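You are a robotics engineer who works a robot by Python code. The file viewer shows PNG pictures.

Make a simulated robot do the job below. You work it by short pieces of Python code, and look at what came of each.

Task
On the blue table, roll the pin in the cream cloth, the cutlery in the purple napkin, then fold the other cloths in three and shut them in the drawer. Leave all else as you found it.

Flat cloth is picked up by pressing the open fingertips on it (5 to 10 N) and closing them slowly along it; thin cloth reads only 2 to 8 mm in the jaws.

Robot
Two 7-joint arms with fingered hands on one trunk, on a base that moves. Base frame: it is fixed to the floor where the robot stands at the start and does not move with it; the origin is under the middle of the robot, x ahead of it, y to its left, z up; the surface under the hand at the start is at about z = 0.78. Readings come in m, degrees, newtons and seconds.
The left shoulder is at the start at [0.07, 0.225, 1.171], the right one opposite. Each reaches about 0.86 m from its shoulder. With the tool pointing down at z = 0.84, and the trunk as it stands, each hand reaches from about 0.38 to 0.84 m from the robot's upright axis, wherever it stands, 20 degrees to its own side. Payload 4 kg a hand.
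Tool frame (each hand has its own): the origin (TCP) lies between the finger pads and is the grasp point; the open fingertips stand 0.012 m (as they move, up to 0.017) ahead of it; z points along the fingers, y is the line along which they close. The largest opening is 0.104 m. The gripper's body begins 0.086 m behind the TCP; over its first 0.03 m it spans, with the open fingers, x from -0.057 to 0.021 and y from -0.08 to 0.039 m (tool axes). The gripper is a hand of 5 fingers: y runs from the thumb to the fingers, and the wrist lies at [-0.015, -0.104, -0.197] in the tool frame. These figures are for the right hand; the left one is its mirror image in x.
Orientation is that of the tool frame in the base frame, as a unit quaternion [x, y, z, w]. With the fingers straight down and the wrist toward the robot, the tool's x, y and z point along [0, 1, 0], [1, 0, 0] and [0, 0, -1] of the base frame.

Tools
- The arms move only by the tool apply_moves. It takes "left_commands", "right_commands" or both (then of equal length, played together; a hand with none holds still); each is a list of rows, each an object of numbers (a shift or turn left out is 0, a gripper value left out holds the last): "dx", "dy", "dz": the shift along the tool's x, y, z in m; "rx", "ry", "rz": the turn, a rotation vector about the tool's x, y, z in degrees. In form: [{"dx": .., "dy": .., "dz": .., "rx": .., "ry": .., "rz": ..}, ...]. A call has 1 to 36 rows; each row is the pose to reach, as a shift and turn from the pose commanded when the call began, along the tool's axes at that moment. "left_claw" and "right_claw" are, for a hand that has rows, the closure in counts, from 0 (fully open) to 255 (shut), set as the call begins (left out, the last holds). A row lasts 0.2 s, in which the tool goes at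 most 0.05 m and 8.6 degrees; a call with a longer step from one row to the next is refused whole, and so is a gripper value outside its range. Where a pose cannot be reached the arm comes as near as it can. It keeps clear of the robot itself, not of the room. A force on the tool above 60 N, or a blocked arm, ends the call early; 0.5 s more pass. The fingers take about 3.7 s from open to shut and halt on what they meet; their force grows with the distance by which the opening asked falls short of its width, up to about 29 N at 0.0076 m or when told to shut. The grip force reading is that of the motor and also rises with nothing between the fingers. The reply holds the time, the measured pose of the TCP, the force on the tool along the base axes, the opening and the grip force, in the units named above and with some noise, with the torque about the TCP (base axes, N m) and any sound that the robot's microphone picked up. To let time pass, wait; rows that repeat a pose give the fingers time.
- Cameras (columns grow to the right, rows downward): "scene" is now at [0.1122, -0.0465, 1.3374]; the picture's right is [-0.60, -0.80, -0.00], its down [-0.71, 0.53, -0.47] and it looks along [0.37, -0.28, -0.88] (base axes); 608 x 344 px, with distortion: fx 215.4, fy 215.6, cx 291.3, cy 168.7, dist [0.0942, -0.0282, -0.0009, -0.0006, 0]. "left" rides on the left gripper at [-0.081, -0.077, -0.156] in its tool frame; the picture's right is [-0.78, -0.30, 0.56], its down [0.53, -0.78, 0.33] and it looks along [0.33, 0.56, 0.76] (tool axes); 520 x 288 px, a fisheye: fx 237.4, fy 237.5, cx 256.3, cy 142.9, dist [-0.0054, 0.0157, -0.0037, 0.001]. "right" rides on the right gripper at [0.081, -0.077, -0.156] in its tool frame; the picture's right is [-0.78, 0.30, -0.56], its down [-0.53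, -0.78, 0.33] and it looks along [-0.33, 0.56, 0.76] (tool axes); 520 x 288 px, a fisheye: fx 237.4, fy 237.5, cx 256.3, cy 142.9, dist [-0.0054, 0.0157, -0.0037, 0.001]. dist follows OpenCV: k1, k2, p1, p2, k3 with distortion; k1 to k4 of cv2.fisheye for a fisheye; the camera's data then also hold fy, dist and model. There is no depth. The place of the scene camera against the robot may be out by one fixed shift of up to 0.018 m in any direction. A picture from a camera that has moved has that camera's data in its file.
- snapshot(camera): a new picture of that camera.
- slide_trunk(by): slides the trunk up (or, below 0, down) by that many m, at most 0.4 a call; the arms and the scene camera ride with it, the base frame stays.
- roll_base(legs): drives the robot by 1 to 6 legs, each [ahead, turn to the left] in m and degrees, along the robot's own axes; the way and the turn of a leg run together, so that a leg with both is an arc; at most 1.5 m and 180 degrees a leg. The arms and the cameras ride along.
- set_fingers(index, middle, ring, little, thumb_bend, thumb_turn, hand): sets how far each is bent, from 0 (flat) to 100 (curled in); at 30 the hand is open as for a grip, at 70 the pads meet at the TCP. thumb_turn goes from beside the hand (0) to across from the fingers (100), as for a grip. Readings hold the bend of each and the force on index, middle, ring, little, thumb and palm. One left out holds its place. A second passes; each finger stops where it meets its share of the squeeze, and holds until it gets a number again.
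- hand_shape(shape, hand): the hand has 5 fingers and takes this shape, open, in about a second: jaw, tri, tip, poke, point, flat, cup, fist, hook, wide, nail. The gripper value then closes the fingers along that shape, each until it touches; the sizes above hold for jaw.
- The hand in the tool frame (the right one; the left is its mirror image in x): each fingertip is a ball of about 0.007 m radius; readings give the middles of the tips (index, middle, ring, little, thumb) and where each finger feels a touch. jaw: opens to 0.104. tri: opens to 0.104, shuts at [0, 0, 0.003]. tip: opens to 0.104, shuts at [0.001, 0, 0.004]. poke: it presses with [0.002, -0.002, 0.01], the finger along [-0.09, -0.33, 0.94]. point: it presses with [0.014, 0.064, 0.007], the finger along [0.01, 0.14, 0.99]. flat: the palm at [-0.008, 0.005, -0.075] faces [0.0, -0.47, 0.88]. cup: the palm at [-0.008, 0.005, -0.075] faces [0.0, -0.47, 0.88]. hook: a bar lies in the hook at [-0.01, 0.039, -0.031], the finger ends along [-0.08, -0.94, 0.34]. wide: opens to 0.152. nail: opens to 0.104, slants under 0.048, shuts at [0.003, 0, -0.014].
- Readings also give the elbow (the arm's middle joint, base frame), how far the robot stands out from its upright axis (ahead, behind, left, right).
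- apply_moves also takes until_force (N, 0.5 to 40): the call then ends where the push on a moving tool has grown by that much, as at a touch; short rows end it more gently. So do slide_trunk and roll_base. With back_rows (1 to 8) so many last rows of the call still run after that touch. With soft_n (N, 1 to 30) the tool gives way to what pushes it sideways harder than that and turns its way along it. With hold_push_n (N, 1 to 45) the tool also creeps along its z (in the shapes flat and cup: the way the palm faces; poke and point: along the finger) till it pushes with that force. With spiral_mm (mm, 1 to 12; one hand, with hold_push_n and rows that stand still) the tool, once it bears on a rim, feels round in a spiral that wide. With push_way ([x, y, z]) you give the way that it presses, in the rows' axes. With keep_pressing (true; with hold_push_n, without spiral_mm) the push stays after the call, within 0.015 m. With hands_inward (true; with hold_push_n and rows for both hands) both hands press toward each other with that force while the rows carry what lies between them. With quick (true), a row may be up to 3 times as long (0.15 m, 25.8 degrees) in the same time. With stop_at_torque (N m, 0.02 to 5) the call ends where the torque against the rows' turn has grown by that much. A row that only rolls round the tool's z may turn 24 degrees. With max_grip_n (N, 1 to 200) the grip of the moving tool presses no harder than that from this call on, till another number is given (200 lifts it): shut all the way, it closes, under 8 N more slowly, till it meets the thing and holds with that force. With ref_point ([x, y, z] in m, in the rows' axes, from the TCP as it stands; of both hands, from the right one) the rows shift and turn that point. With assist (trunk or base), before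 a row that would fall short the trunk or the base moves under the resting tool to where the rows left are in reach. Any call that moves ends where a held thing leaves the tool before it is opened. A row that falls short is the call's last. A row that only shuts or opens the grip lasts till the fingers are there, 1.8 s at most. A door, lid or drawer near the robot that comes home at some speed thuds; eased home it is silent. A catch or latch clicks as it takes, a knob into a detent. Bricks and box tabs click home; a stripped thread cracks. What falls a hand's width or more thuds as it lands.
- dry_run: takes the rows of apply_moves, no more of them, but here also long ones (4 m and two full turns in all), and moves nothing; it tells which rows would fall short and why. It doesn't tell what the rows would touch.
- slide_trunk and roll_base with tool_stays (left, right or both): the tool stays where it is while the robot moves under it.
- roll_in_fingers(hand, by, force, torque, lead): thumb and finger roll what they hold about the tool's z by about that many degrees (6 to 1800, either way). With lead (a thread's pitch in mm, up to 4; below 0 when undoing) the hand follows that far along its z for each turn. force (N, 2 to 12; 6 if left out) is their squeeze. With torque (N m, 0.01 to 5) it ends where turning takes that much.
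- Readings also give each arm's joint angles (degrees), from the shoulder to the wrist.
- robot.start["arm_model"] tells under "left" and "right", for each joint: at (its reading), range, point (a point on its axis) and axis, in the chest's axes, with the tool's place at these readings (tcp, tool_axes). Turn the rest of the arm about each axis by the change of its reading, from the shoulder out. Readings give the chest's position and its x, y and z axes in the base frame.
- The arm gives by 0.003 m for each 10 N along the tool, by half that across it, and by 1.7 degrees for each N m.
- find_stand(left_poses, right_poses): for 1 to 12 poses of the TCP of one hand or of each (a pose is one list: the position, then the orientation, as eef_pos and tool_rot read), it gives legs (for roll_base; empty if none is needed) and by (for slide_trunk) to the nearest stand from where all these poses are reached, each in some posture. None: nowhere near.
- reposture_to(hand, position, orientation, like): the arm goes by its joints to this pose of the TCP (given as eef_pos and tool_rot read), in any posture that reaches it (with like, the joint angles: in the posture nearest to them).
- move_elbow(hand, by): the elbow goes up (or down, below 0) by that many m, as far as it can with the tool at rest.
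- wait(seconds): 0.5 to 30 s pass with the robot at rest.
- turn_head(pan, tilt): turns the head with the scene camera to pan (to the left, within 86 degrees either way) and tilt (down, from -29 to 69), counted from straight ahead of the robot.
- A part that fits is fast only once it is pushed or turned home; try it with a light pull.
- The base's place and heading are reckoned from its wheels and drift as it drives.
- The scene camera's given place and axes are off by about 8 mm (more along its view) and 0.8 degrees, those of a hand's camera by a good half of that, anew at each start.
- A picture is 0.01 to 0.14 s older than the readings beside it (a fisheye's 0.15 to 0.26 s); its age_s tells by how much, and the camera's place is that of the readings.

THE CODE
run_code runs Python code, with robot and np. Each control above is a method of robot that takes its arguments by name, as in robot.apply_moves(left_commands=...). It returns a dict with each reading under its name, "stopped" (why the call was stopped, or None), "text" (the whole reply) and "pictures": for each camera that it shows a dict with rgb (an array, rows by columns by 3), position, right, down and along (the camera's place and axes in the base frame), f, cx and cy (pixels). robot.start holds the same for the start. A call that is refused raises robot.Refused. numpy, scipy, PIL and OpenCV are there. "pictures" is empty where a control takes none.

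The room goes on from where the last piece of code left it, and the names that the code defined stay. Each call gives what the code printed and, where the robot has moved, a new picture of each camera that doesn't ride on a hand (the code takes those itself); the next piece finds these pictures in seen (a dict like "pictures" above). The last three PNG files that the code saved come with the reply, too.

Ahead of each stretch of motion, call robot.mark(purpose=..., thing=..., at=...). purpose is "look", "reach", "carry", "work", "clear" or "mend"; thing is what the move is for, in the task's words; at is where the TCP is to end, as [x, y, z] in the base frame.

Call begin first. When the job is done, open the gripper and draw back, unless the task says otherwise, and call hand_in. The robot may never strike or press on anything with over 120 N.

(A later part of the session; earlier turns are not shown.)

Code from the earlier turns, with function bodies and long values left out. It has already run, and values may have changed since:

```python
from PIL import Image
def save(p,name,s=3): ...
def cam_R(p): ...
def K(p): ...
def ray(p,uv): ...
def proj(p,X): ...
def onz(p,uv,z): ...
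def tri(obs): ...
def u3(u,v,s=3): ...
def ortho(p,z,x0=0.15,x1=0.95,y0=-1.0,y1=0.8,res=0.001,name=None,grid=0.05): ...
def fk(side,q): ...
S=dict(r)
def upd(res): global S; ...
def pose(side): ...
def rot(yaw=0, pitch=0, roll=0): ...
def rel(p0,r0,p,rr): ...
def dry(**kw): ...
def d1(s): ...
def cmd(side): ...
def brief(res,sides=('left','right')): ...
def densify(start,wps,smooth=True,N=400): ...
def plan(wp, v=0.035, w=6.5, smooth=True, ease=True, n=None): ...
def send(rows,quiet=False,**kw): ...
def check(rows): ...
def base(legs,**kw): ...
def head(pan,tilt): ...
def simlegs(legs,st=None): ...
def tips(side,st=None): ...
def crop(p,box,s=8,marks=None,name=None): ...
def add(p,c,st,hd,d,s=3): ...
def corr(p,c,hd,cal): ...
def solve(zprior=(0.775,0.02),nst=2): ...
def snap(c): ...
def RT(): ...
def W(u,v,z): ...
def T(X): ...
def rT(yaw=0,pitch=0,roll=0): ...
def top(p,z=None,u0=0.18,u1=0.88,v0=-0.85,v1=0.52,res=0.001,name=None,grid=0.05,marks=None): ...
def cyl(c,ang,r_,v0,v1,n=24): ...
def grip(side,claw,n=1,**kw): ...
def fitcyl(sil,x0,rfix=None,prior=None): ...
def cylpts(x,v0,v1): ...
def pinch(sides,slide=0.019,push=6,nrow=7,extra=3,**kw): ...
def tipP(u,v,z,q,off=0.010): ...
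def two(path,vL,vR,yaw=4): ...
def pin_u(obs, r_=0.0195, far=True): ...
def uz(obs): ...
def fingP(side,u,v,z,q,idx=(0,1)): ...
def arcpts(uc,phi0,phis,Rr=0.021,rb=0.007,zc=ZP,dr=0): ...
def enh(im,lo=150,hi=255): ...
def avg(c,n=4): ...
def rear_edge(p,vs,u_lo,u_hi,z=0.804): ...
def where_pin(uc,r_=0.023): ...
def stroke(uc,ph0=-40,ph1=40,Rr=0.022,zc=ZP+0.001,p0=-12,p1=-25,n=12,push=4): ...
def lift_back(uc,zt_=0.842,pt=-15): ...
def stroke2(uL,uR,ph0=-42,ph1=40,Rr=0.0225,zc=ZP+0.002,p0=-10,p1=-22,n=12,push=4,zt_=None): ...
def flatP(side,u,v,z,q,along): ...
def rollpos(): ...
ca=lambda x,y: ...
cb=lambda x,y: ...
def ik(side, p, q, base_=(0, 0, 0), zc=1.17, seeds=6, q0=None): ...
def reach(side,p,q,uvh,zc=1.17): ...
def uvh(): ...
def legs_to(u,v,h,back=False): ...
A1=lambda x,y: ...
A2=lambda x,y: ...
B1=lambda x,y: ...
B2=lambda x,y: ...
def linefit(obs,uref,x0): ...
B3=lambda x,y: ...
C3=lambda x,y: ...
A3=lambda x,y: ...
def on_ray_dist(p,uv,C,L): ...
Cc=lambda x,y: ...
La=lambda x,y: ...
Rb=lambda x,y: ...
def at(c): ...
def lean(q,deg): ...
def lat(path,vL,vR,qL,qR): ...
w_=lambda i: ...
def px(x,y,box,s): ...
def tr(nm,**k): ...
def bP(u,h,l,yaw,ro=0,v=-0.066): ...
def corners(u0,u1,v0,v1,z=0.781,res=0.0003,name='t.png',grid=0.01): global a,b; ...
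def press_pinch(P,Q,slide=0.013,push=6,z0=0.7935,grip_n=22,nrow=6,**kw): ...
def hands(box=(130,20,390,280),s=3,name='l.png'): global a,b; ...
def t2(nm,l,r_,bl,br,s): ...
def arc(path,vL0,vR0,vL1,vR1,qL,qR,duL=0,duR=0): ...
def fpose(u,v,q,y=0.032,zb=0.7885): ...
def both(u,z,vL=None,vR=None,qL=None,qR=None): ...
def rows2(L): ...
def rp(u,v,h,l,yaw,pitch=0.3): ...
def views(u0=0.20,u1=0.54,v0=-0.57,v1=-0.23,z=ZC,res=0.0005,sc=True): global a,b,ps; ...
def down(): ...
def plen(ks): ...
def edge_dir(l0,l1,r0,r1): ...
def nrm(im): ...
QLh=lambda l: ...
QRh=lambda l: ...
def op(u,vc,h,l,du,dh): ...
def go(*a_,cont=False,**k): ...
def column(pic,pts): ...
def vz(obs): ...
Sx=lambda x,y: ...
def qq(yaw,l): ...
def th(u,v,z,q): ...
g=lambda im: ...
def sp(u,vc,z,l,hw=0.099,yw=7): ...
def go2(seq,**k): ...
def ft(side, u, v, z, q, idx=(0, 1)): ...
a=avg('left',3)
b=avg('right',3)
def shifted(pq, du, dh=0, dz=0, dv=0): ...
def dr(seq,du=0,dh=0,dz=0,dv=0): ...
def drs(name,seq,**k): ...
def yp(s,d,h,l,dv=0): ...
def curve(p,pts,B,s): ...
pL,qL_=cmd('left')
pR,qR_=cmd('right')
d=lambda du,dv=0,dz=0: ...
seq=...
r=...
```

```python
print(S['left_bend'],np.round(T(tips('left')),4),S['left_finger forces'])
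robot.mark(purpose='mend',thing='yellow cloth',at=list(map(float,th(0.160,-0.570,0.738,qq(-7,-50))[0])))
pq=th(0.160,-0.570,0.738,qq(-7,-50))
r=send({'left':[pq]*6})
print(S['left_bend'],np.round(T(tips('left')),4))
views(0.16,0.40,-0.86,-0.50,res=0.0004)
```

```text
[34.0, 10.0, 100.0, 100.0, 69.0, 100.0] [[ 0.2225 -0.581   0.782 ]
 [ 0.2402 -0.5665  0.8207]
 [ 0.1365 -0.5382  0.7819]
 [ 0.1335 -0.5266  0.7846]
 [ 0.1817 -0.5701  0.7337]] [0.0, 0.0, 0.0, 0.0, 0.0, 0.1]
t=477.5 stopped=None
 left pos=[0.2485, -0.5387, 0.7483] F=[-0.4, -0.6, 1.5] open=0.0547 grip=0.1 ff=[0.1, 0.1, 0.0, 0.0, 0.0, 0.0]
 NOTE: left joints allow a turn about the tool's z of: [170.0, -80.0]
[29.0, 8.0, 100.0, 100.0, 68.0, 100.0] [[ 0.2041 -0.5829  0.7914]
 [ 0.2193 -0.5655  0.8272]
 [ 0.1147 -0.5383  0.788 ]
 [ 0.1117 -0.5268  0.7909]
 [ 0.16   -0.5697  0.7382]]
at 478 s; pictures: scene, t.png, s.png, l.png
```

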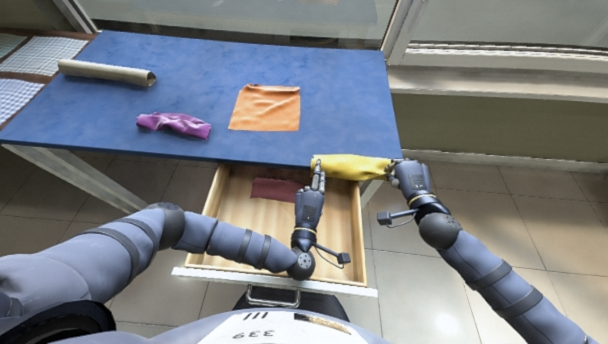

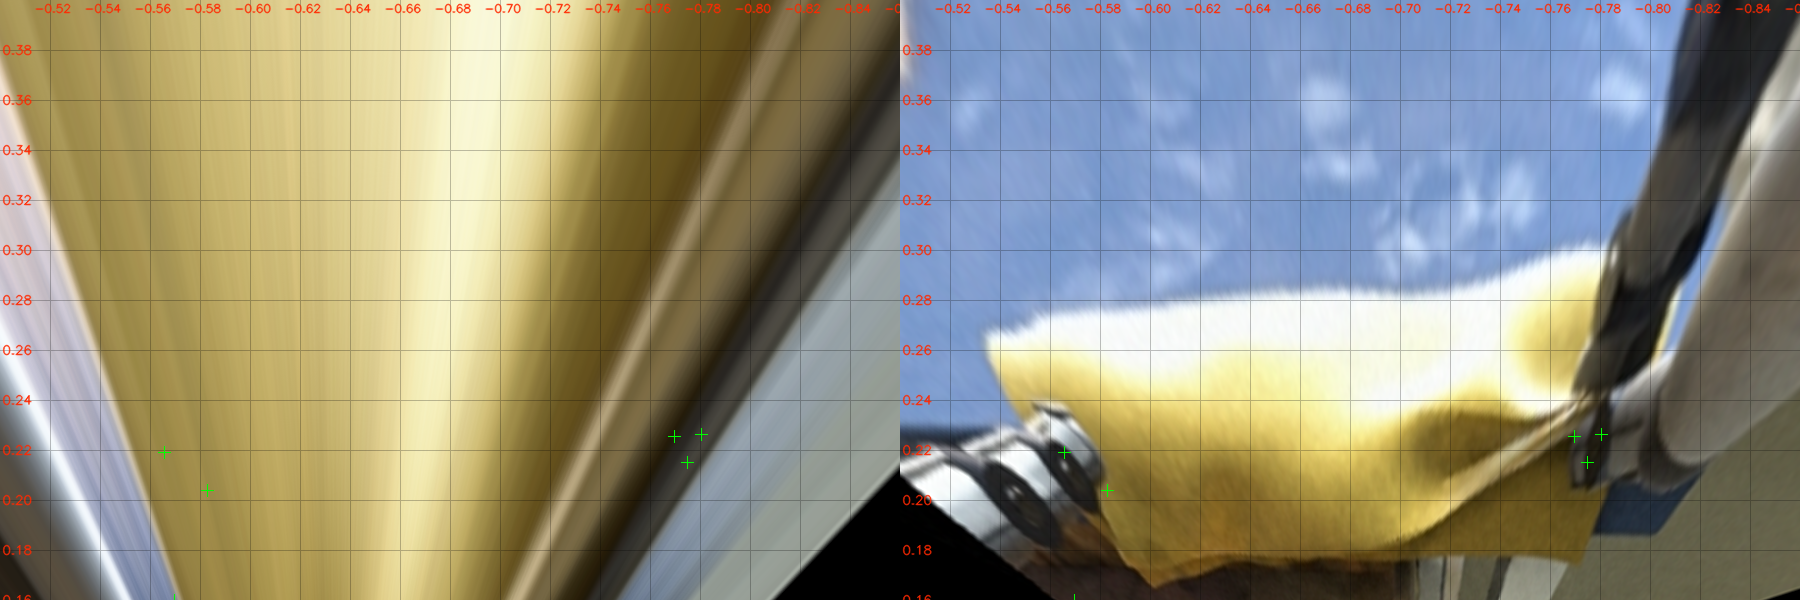

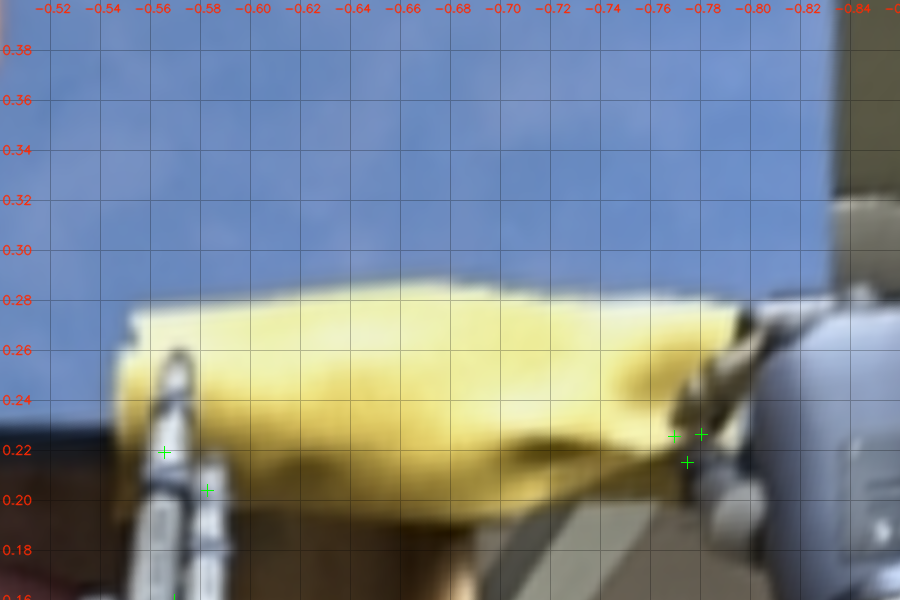

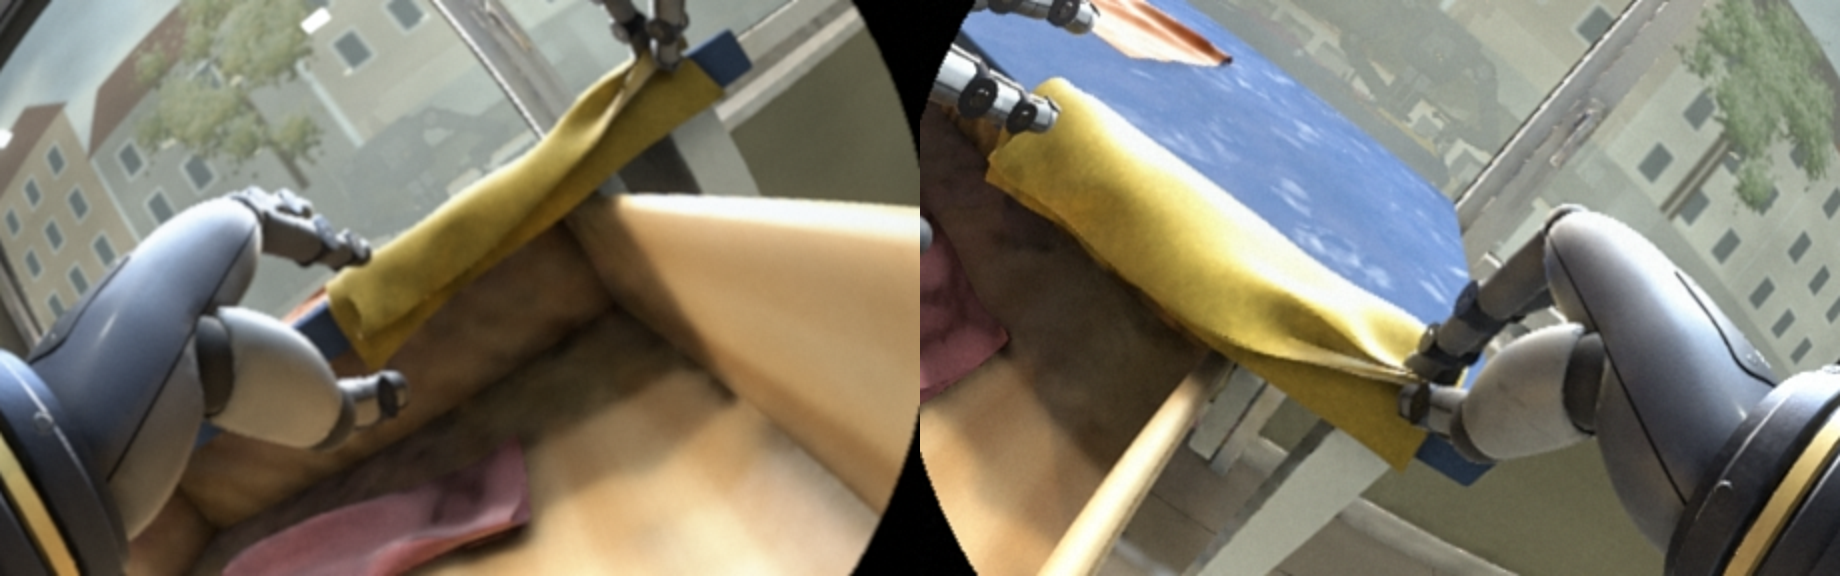

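```python
pl,pr=a,b; BL=(200,110,320,200);SL=8;BR=(10,20,130,140);SR=6
Image.fromarray(np.hstack([g(crop(pl,BL,SL)),g(crop(pr,BR,SR))])).save('z.png')
robot.mark(purpose='reach',thing='yellow cloth',at=list(map(float,th(0.222,-0.570,0.773,qq(-7,-50))[0])))
r=upd(robot.set_fingers(index=8,hand='left')); print(r['time_s'],S['left_bend'],np.round(T(tips('left')),4))
Image.open('z.png').save('l.png')
```

```text
478.4 [29.0, 8.0, 100.0, 100.0, 68.0, 100.0] [[ 0.203  -0.5818  0.7917]
 [ 0.2191 -0.5655  0.8274]
 [ 0.1146 -0.5383  0.788 ]
 [ 0.1116 -0.5268  0.7909]
 [ 0.16   -0.5697  0.7383]]
at 478 s; pictures: scene, z.png, l.png
```

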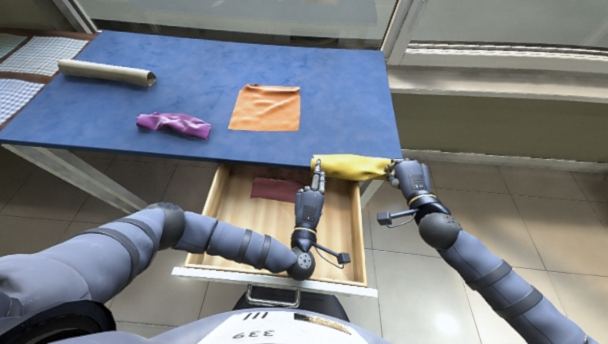

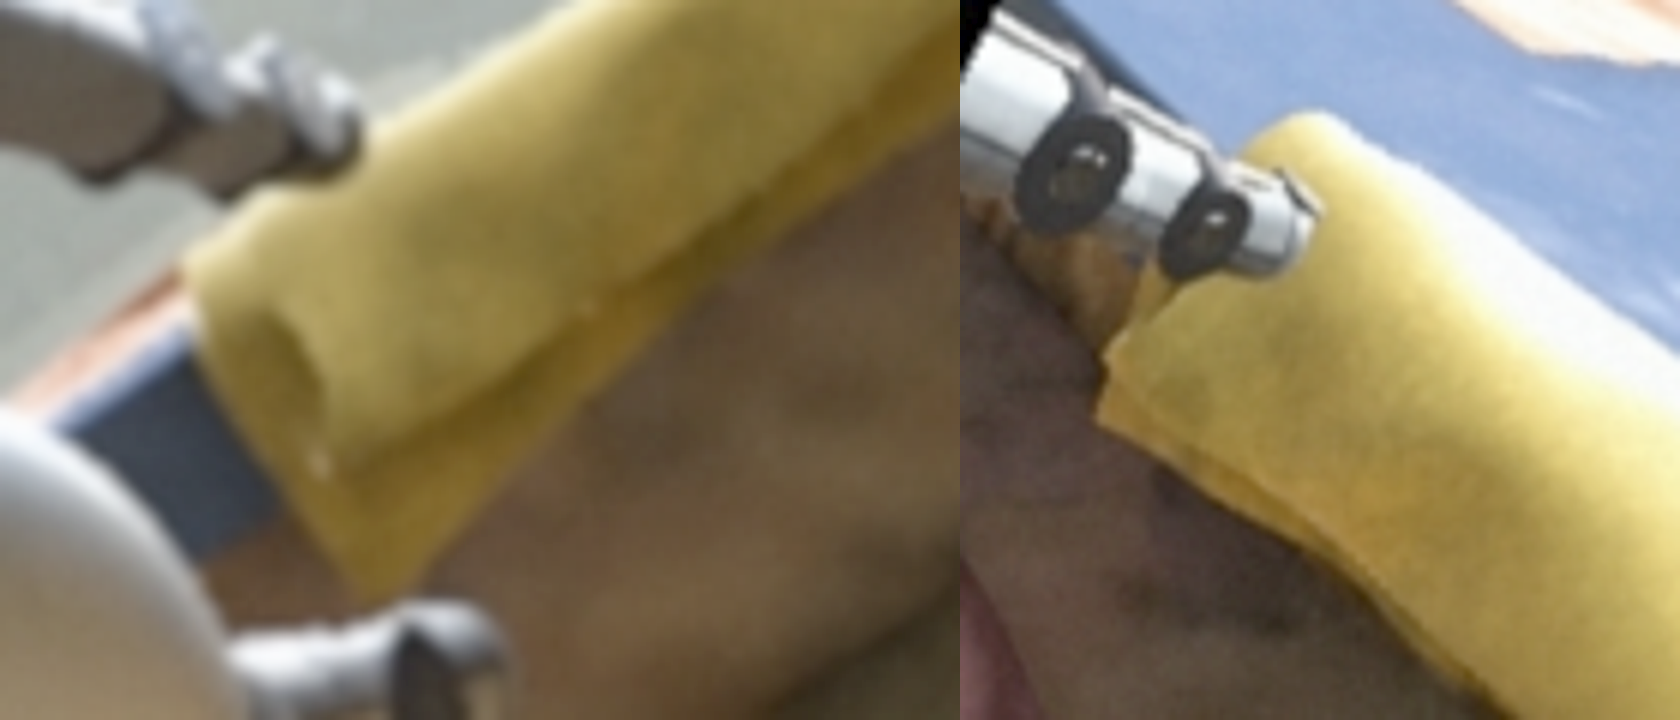

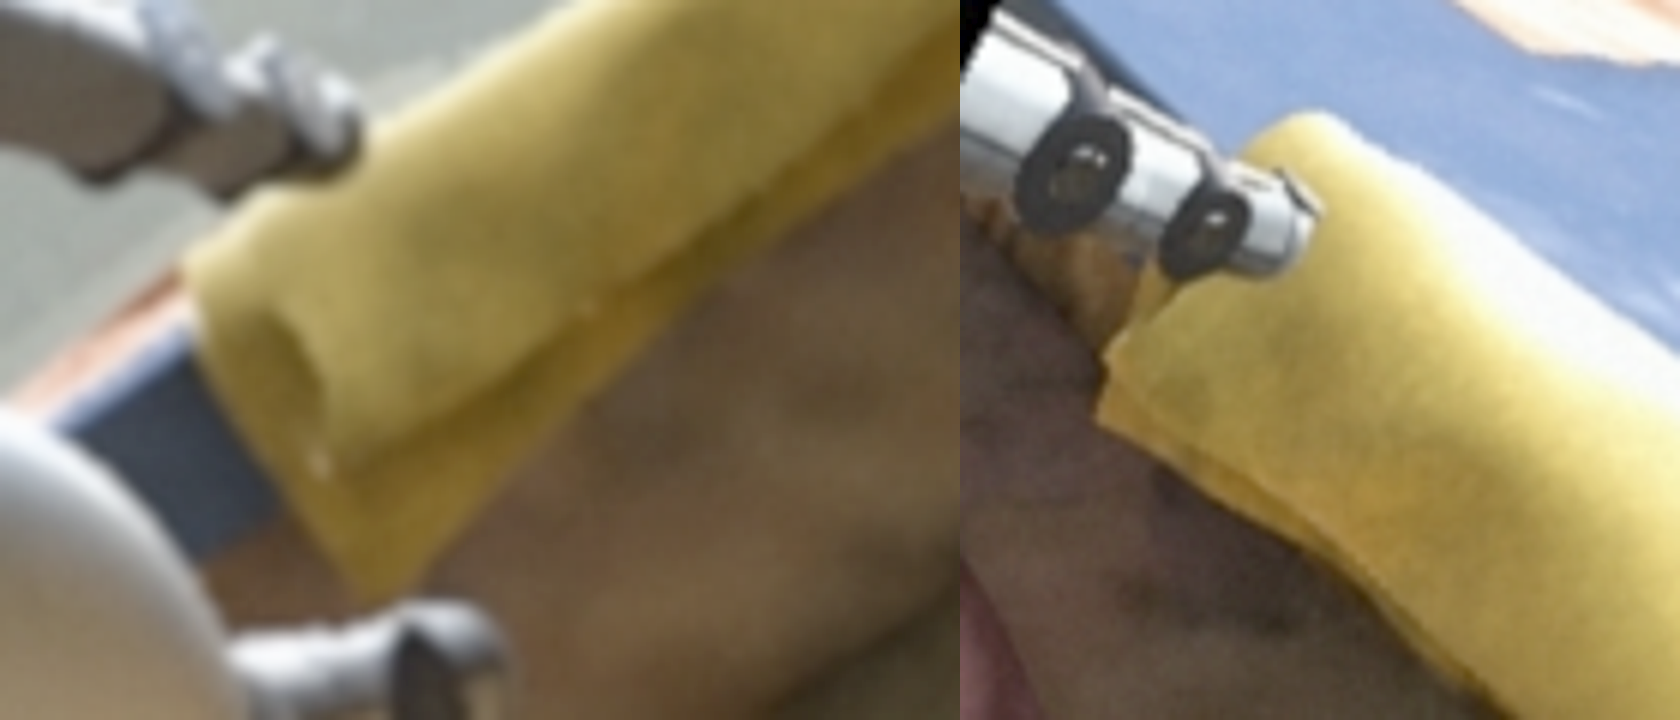

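```python
print(r['text'])
tr('hem L',l=(378,612),r=(1097-960,420))
tr('crease L',l=(322,468),r=(1103-960,355))
tr('top L',l=(190,265),r=(1300-960,115))
```

```text
time_s: 478.4
left_eef_pos: [0.2485, -0.5387, 0.7484]
left_tool_rot: [0.632, 0.651, 0.303, 0.294]
left_wrist_force: [-0.5, -0.9, 1.6]
left_mean force: [-0.49, -0.68, 1.46]
left_moment: [0.37, 0.08, 0.16]
left_opening: 0.0547
left_grasp_force: 0.1
left_shape: fingers
left_bend: [29.0, 8.0, 100.0, 100.0, 68.0, 100.0]
left_finger forces: [0.1, 0.1, 0.1, 0.0, 0.0, 0.0]
left_fingertips: [[-0.0069, 0.0589, 0.0027], [0.0113, 0.0952, -0.0096], [0.0255, -0.0039, -0.0661], [0.0366, -0.0045, -0.0713], [-0.0001, -0.0104, 0.0033]]
left_joint angles: [35.4, 12.6, -106.5, 93.4, -54.6, -90.8, 106.8]
left_elbow: [0.02, -0.238, 0.901]
right_eef_pos: [0.3367, -0.7309, 0.7957]
right_tool_rot: [0.579, 0.753, 0.246, 0.194]
right_wrist_force: [-0.3, 0.2, -1.8]
right_mean force: [-0.22, 0.16, -1.72]
right_moment: [0.3, 0.02, -0.18]
right_opening: 0.0
right_grasp_force: 16.3
right_shape: tri
right_bend: [71.0, 71.0, 100.0, 100.0, 69.0, 100.0]
right_finger forces: [0.0, 0.0, 0.1, 0.1, 0.0, 0.0]
right_fingertips: [[0.0036, 0.0012, 0.0043], [-0.0074, 0.0007, 0.0043], [-0.0252, -0.0037, -0.0661], [-0.0366, -0.0054, -0.0699], [-0.0005, -0.0119, 0.0041]]
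right_joint angles: [-11.9, 47.0, -23.1, 117.9, -32.0, -30.8, 72.9]
right_elbow: [-0.083, -1.0011, 0.941]
trunk travel left (down, up): [-0.666, 0.274]
robot x, y, heading: [-0.1917, -0.5497, 8.6]
stands out: [0.52, 0.27, 0.34, 0.54]
chest position: [-0.1905, -0.5511, 1.1703]
chest axes: [[0.989, 0.1479, -0.0001], [-0.1479, 0.989, 0.0001], [0.0001, -0.0001, 1.0]]
head pan, tilt: [5.1, 58.1]
hem L [ 0.219  -0.5486  0.7353] [0.0005 0.0005]
crease L [ 0.2051 -0.5591  0.7571] [0.0008 0.0008]
top L [ 0.2448 -0.5471  0.7877] [0. 0.]
at 478 s; pictures: none, as the robot has not moved
```

```python
r=upd(robot.set_fingers(index=5,middle=5,thumb_bend=68,thumb_turn=100,hand='left')); print(r['time_s'],S['left_bend'],np.round(T(tips('left')),4), r['stopped'])
print([l for l in r['text'].split('\n') if ':' not in l or 'touch' in l])
```

```text
479.3 [29.0, 5.0, 100.0, 100.0, 68.0, 100.0] [[ 0.203  -0.5818  0.7916]
 [ 0.2186 -0.566   0.8322]
 [ 0.1146 -0.5383  0.7879]
 [ 0.1116 -0.5268  0.7908]
 [ 0.16   -0.5697  0.7382]] None
[]
at 479 s; pictures: scene
```

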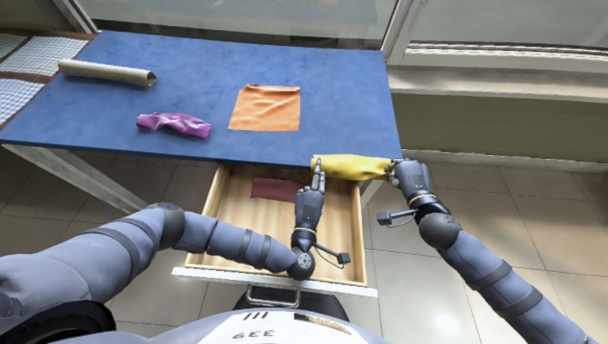

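```python
r=upd(robot.set_fingers(index=36,hand='left')); print(r['time_s'],S['left_bend'],S['left_fingertips'][0])
r=upd(robot.set_fingers(index=5,hand='left')); print(r['time_s'],S['left_bend'],S['left_fingertips'][0])
```

```text
480.6 [29.0, 5.0, 100.0, 100.0, 68.0, 100.0] [-0.0057, 0.0601, 0.002]
481.5 [21.0, 5.0, 100.0, 100.0, 68.0, 100.0] [-0.009, 0.0707, -0.0029]
at 482 s; pictures: scene
```

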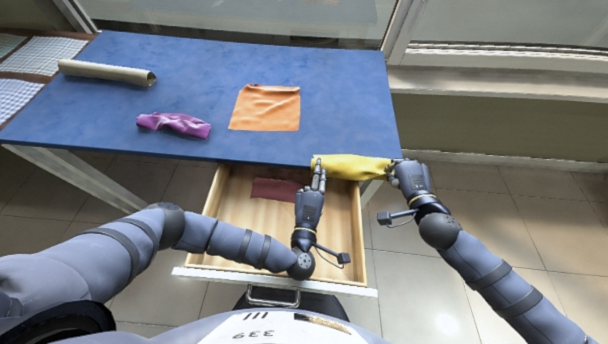

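```python
r=upd(robot.wait(seconds=0.5)); print(r['time_s'],S['left_bend'],S['left_fingertips'][0],np.round(T(tips('left')),4))
```

```text
482.0 [17.0, 5.0, 100.0, 100.0, 68.0, 100.0] [-0.0098, 0.0759, -0.006] [[ 0.2069 -0.5852  0.8102]
 [ 0.2186 -0.566   0.8322]
 [ 0.1146 -0.5383  0.7879]
 [ 0.1116 -0.5268  0.7908]
 [ 0.16   -0.5697  0.7382]]
at 482 s; pictures: scene
```

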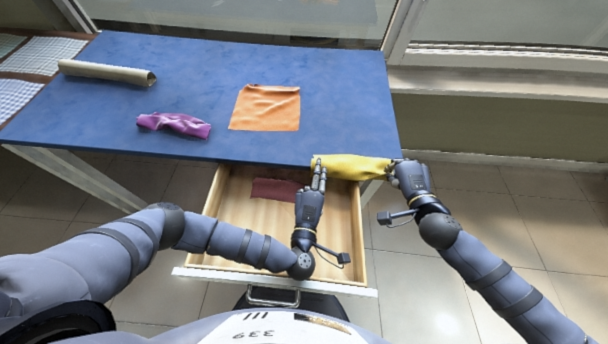

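```python
vL=-0.573
r=go(left=[th(0.176,vL,0.736,qq(-7,-51)),th(0.192,vL,0.728,qq(-7,-54))],v=0.007,cont=True); print(S['left_bend'],np.round(T(tips('left')),4))
assert S['left_bend'][0]<=11
r=go(left=[th(0.205,vL,0.725,qq(-7,-55)),th(0.229,vL,0.725,qq(-7,-57))],v=0.010,cont=True); print(S['left_bend'],np.round(T(tips('left')),4))
a=avg('left',3); b=avg('right',3)
Image.fromarray(np.hstack([g(crop(a,(160,70,400,250),5)),g(crop(b,(0,0,180,180),5))])).save('z.png'); Image.open('z.png').save('l.png')
```

```text
t=483.8 stopped=None
 left pos=[0.2797, -0.5364, 0.7385] F=[-0.3, -0.1, 4.8] open=0.0896 grip=0.2 ff=[0.0, 0.0, 0.1, 0.0, 0.0, 0.0]
 NOTE: left joints allow a turn about the tool's z of: [180.0, -70.0]
[5.0, 5.0, 100.0, 100.0, 68.0, 100.0] [[ 0.232  -0.5881  0.8231]
 [ 0.2437 -0.5676  0.826 ]
 [ 0.143  -0.5405  0.7742]
 [ 0.1398 -0.529   0.7768]
 [ 0.1919 -0.5722  0.7281]]
t=485.4 stopped=None
 left pos=[0.3154, -0.5311, 0.7355] F=[0.7, -0.2, 4.3] open=0.0896 grip=0.2 ff=[0.0, 0.1, 0.1, 0.0, 0.1, 0.0]
 NOTE: left joints allow a turn about the tool's z of: [190.0, -60.0]
[5.0, 5.0, 100.0, 100.0, 68.0, 100.0] [[ 0.264  -0.5879  0.8218]
 [ 0.2755 -0.5673  0.8252]
 [ 0.1774 -0.5406  0.7685]
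 [ 0.1741 -0.529   0.7709]
 [ 0.2285 -0.5724  0.725 ]]
at 485 s; pictures: scene
```

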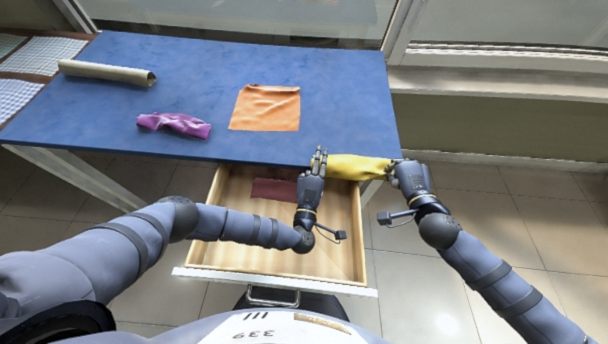

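View /workdir/runs/start0/z.png

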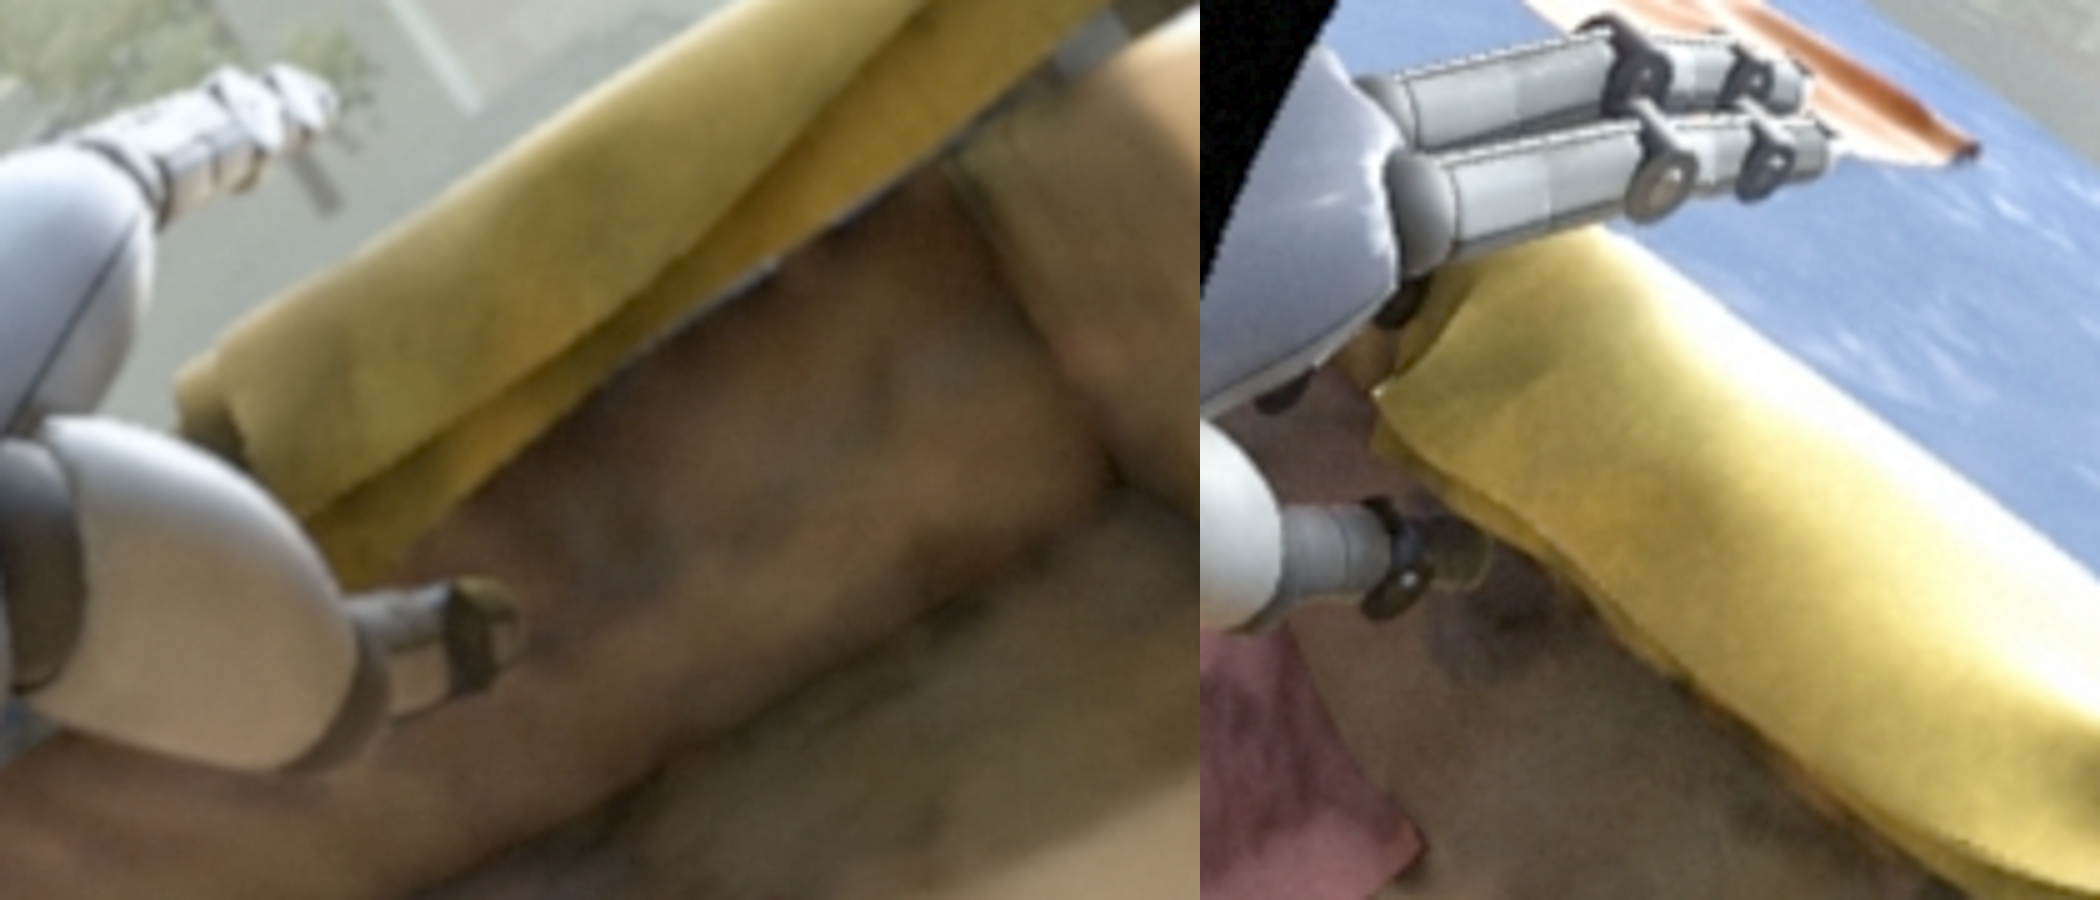

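```python
r=go(left=[th(0.228,vL,0.735,qq(-7,-56)),th(0.219,vL,0.742,qq(-7,-55)),th(0.209,vL,0.752,qq(-7,-53)),th(0.206,vL,0.763,qq(-7,-51)),th(0.213,vL,0.770,qq(-7,-50)),th(0.220,vL,0.774,qq(-7,-50))],v=0.008,cont=True); print(S['left_bend'],np.round(T(tips('left')),4))
a=avg('left',3); b=avg('right',3)
Image.fromarray(np.hstack([g(crop(a,(160,70,400,250),5)),g(crop(b,(0,0,180,180),5))])).save('l.png')
```

```text
t=487.7 stopped=None
 left pos=[0.3079, -0.5327, 0.7839] F=[0.4, 0.3, 2.3] open=0.0896 grip=0.2 ff=[0.0, 0.0, 0.0, 0.0, 0.1, 0.0]
 NOTE: left joints allow a turn about the tool's z of: [130.0, -70.0]
[5.0, 5.0, 100.0, 100.0, 68.0, 100.0] [[ 0.266  -0.5898  0.8656]
 [ 0.278  -0.5693  0.868 ]
 [ 0.174  -0.5416  0.8235]
 [ 0.171  -0.5301  0.8264]
 [ 0.2197 -0.5727  0.7738]]
at 488 s; pictures: scene
```

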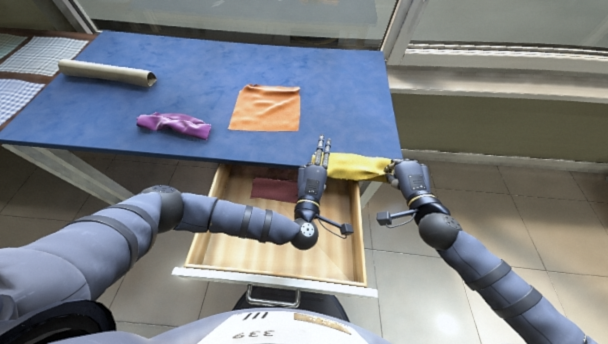

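View /workdir/runs/start0/l.png

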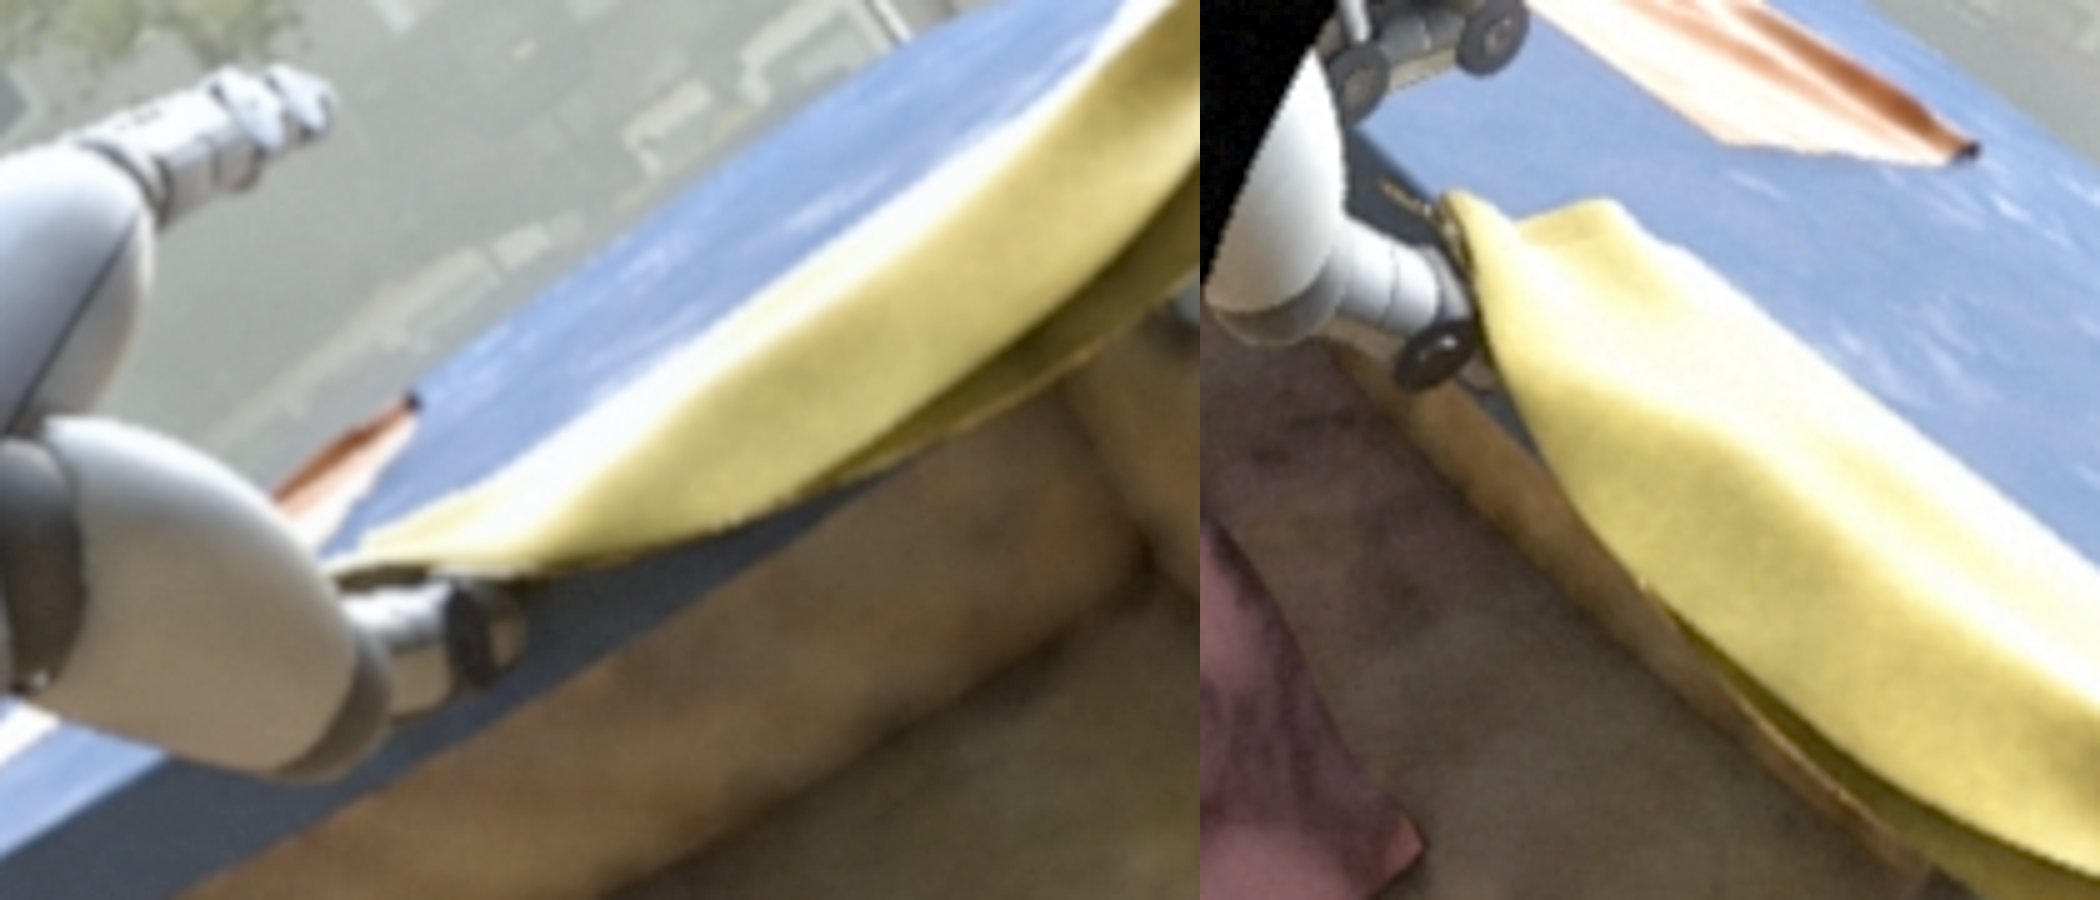

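```python
for nm,(x,y),z in [('hem corner',(180/5,180/5),0.785),('crease corner',(252/5,192/5),0.789),('edge at thumb',(275/5,300/5),0.785),('edge2',(310/5,380/5),0.782)]:
    print(nm,np.round(T(onz(b,(x,y),z)),4))
tp=tips('left')[4]; uv=proj(b,tp[None]); print(uv); uv2=proj(a,tp[None])
Image.fromarray(np.hstack([g(crop(a,(215,150,305,230),10,marks=uv2)),g(crop(b,(10,25,100,105),10,marks=uv))])).save('z2.png')
```

```text
hem corner [[ 0.2138 -0.5351  0.785 ]]
crease corner [[ 0.221  -0.5481  0.789 ]]
edge at thumb [[ 0.206  -0.5773  0.785 ]]
edge2 [[ 0.2003 -0.5956  0.782 ]]
[[58.4327 67.0679]]
at 488 s; pictures: z2.png
```

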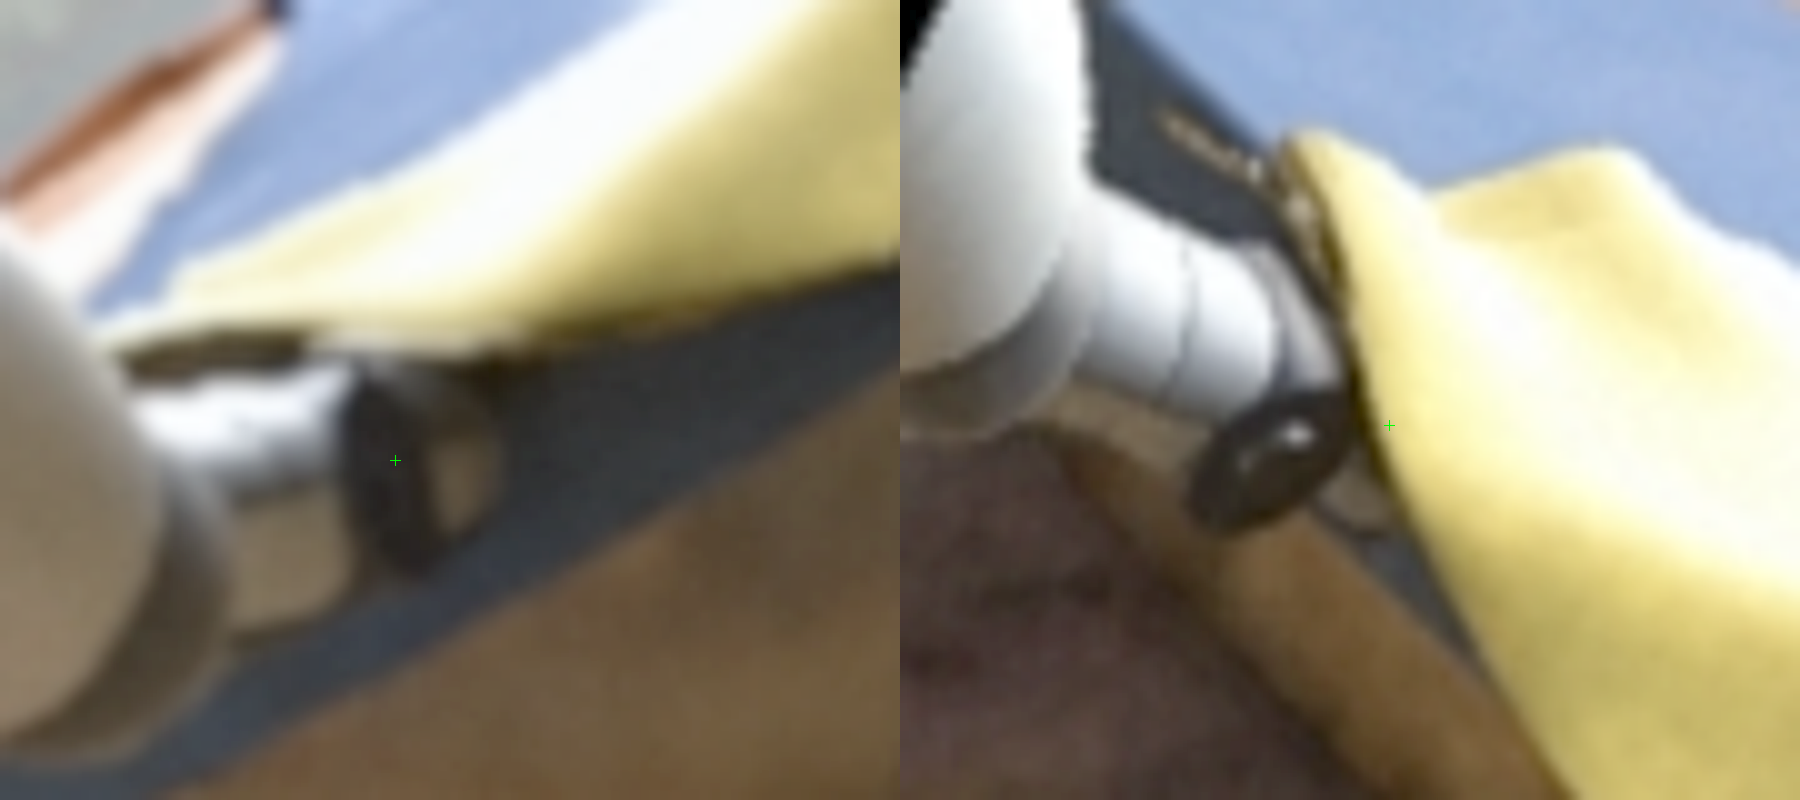

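View /workdir/runs/start0/z2.png

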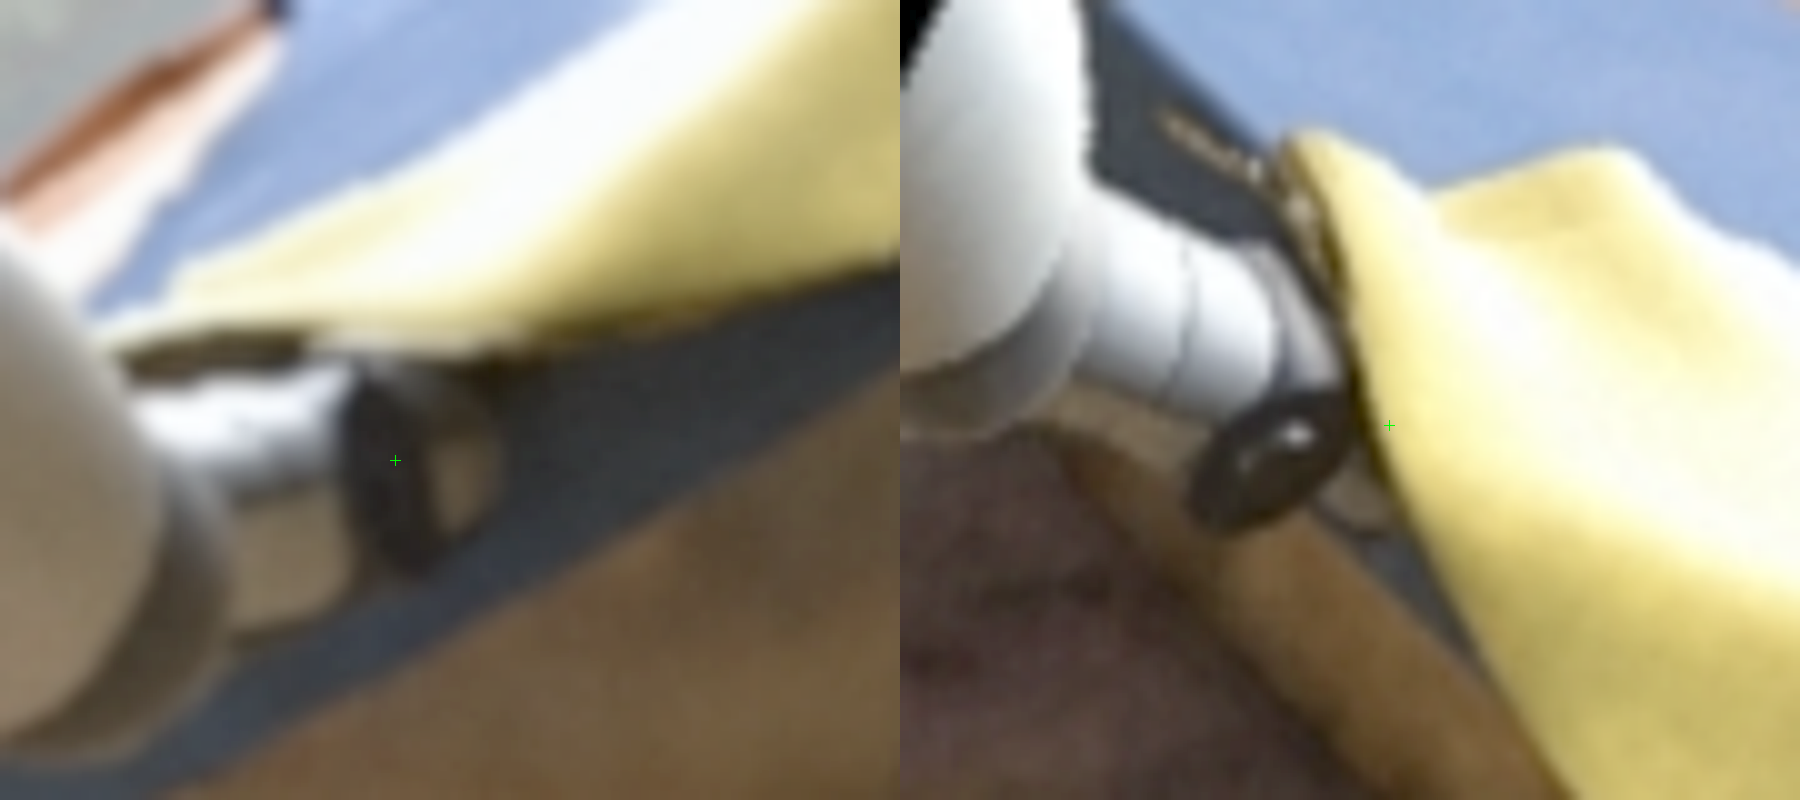

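```python
r=upd(robot.set_fingers(index=67,middle=67,hand='left')); print(r['time_s'],S['left_bend'])
r=go(left=[th(0.2215,vL,0.780,qq(-7,-50))],n=5,cont=True); print(S['left_bend'],np.round(T(tips('left')),4))
```

```text
489.0 [27.0, 24.0, 100.0, 100.0, 68.0, 100.0]
t=490.5 stopped=None
 left pos=[0.3096, -0.5324, 0.7903] F=[1.0, -0.4, 3.0] open=0.0241 grip=0.0 ff=[0.0, 0.1, 0.0, 0.1, 0.0, 0.0]
 NOTE: left joints allow a turn about the tool's z of: [130.0, -70.0]
[52.0, 59.0, 100.0, 100.0, 69.0, 100.0] [[ 0.247  -0.5824  0.8082]
 [ 0.2443 -0.5642  0.8009]
 [ 0.1759 -0.5415  0.8299]
 [ 0.1729 -0.5299  0.8329]
 [ 0.2212 -0.5725  0.7805]]
at 490 s; pictures: scene
```

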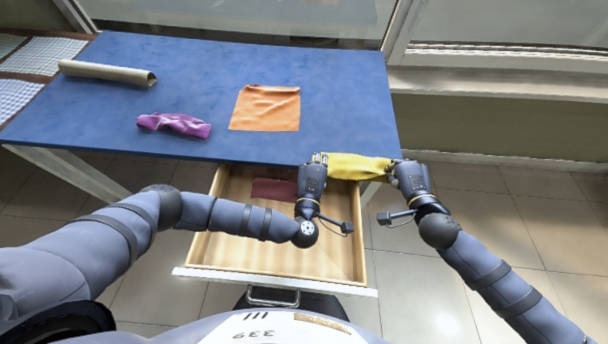

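```python
r=go(left=[th(0.2225,vL,0.785,qq(-7,-50))],n=3,cont=True); print(S['left_bend'])
r=grip('left',255,n=4,max_grip_n=14); print(S['left_bend'],np.round(T(tips('left')),4))
a=avg('left',3); b=avg('right',3)
Image.fromarray(np.hstack([g(crop(a,(160,70,400,250),5)),g(crop(b,(0,0,180,180),5))])).save('z3.png')
```

```text
t=491.4 stopped=None
 left pos=[0.3105, -0.5317, 0.7954] F=[-0.6, -0.6, 3.1] open=0.0068 grip=0.0 ff=[0.1, 0.0, 0.0, 0.0, 0.0, 0.1]
 NOTE: left joints allow a turn about the tool's z of: [130.0, -70.0]
[67.0, 66.0, 100.0, 100.0, 69.0, 100.0]
t=492.7 stopped=None
 left pos=[0.3103, -0.5319, 0.7955] F=[0.4, -0.8, 4.0] open=0.0000 grip=13.7 ff=[0.1, 0.1, 0.0, 0.0, 0.1, 0.0]
 NOTE: left joints allow a turn about the tool's z of: [130.0, -70.0]
[67.0, 68.0, 97.0, 98.0, 70.0, 100.0] [[ 0.2331 -0.5837  0.7972]
 [ 0.237  -0.5648  0.7967]
 [ 0.1809 -0.543   0.828 ]
 [ 0.1757 -0.5309  0.831 ]
 [ 0.2251 -0.5719  0.7868]]
at 493 s; pictures: scene
```

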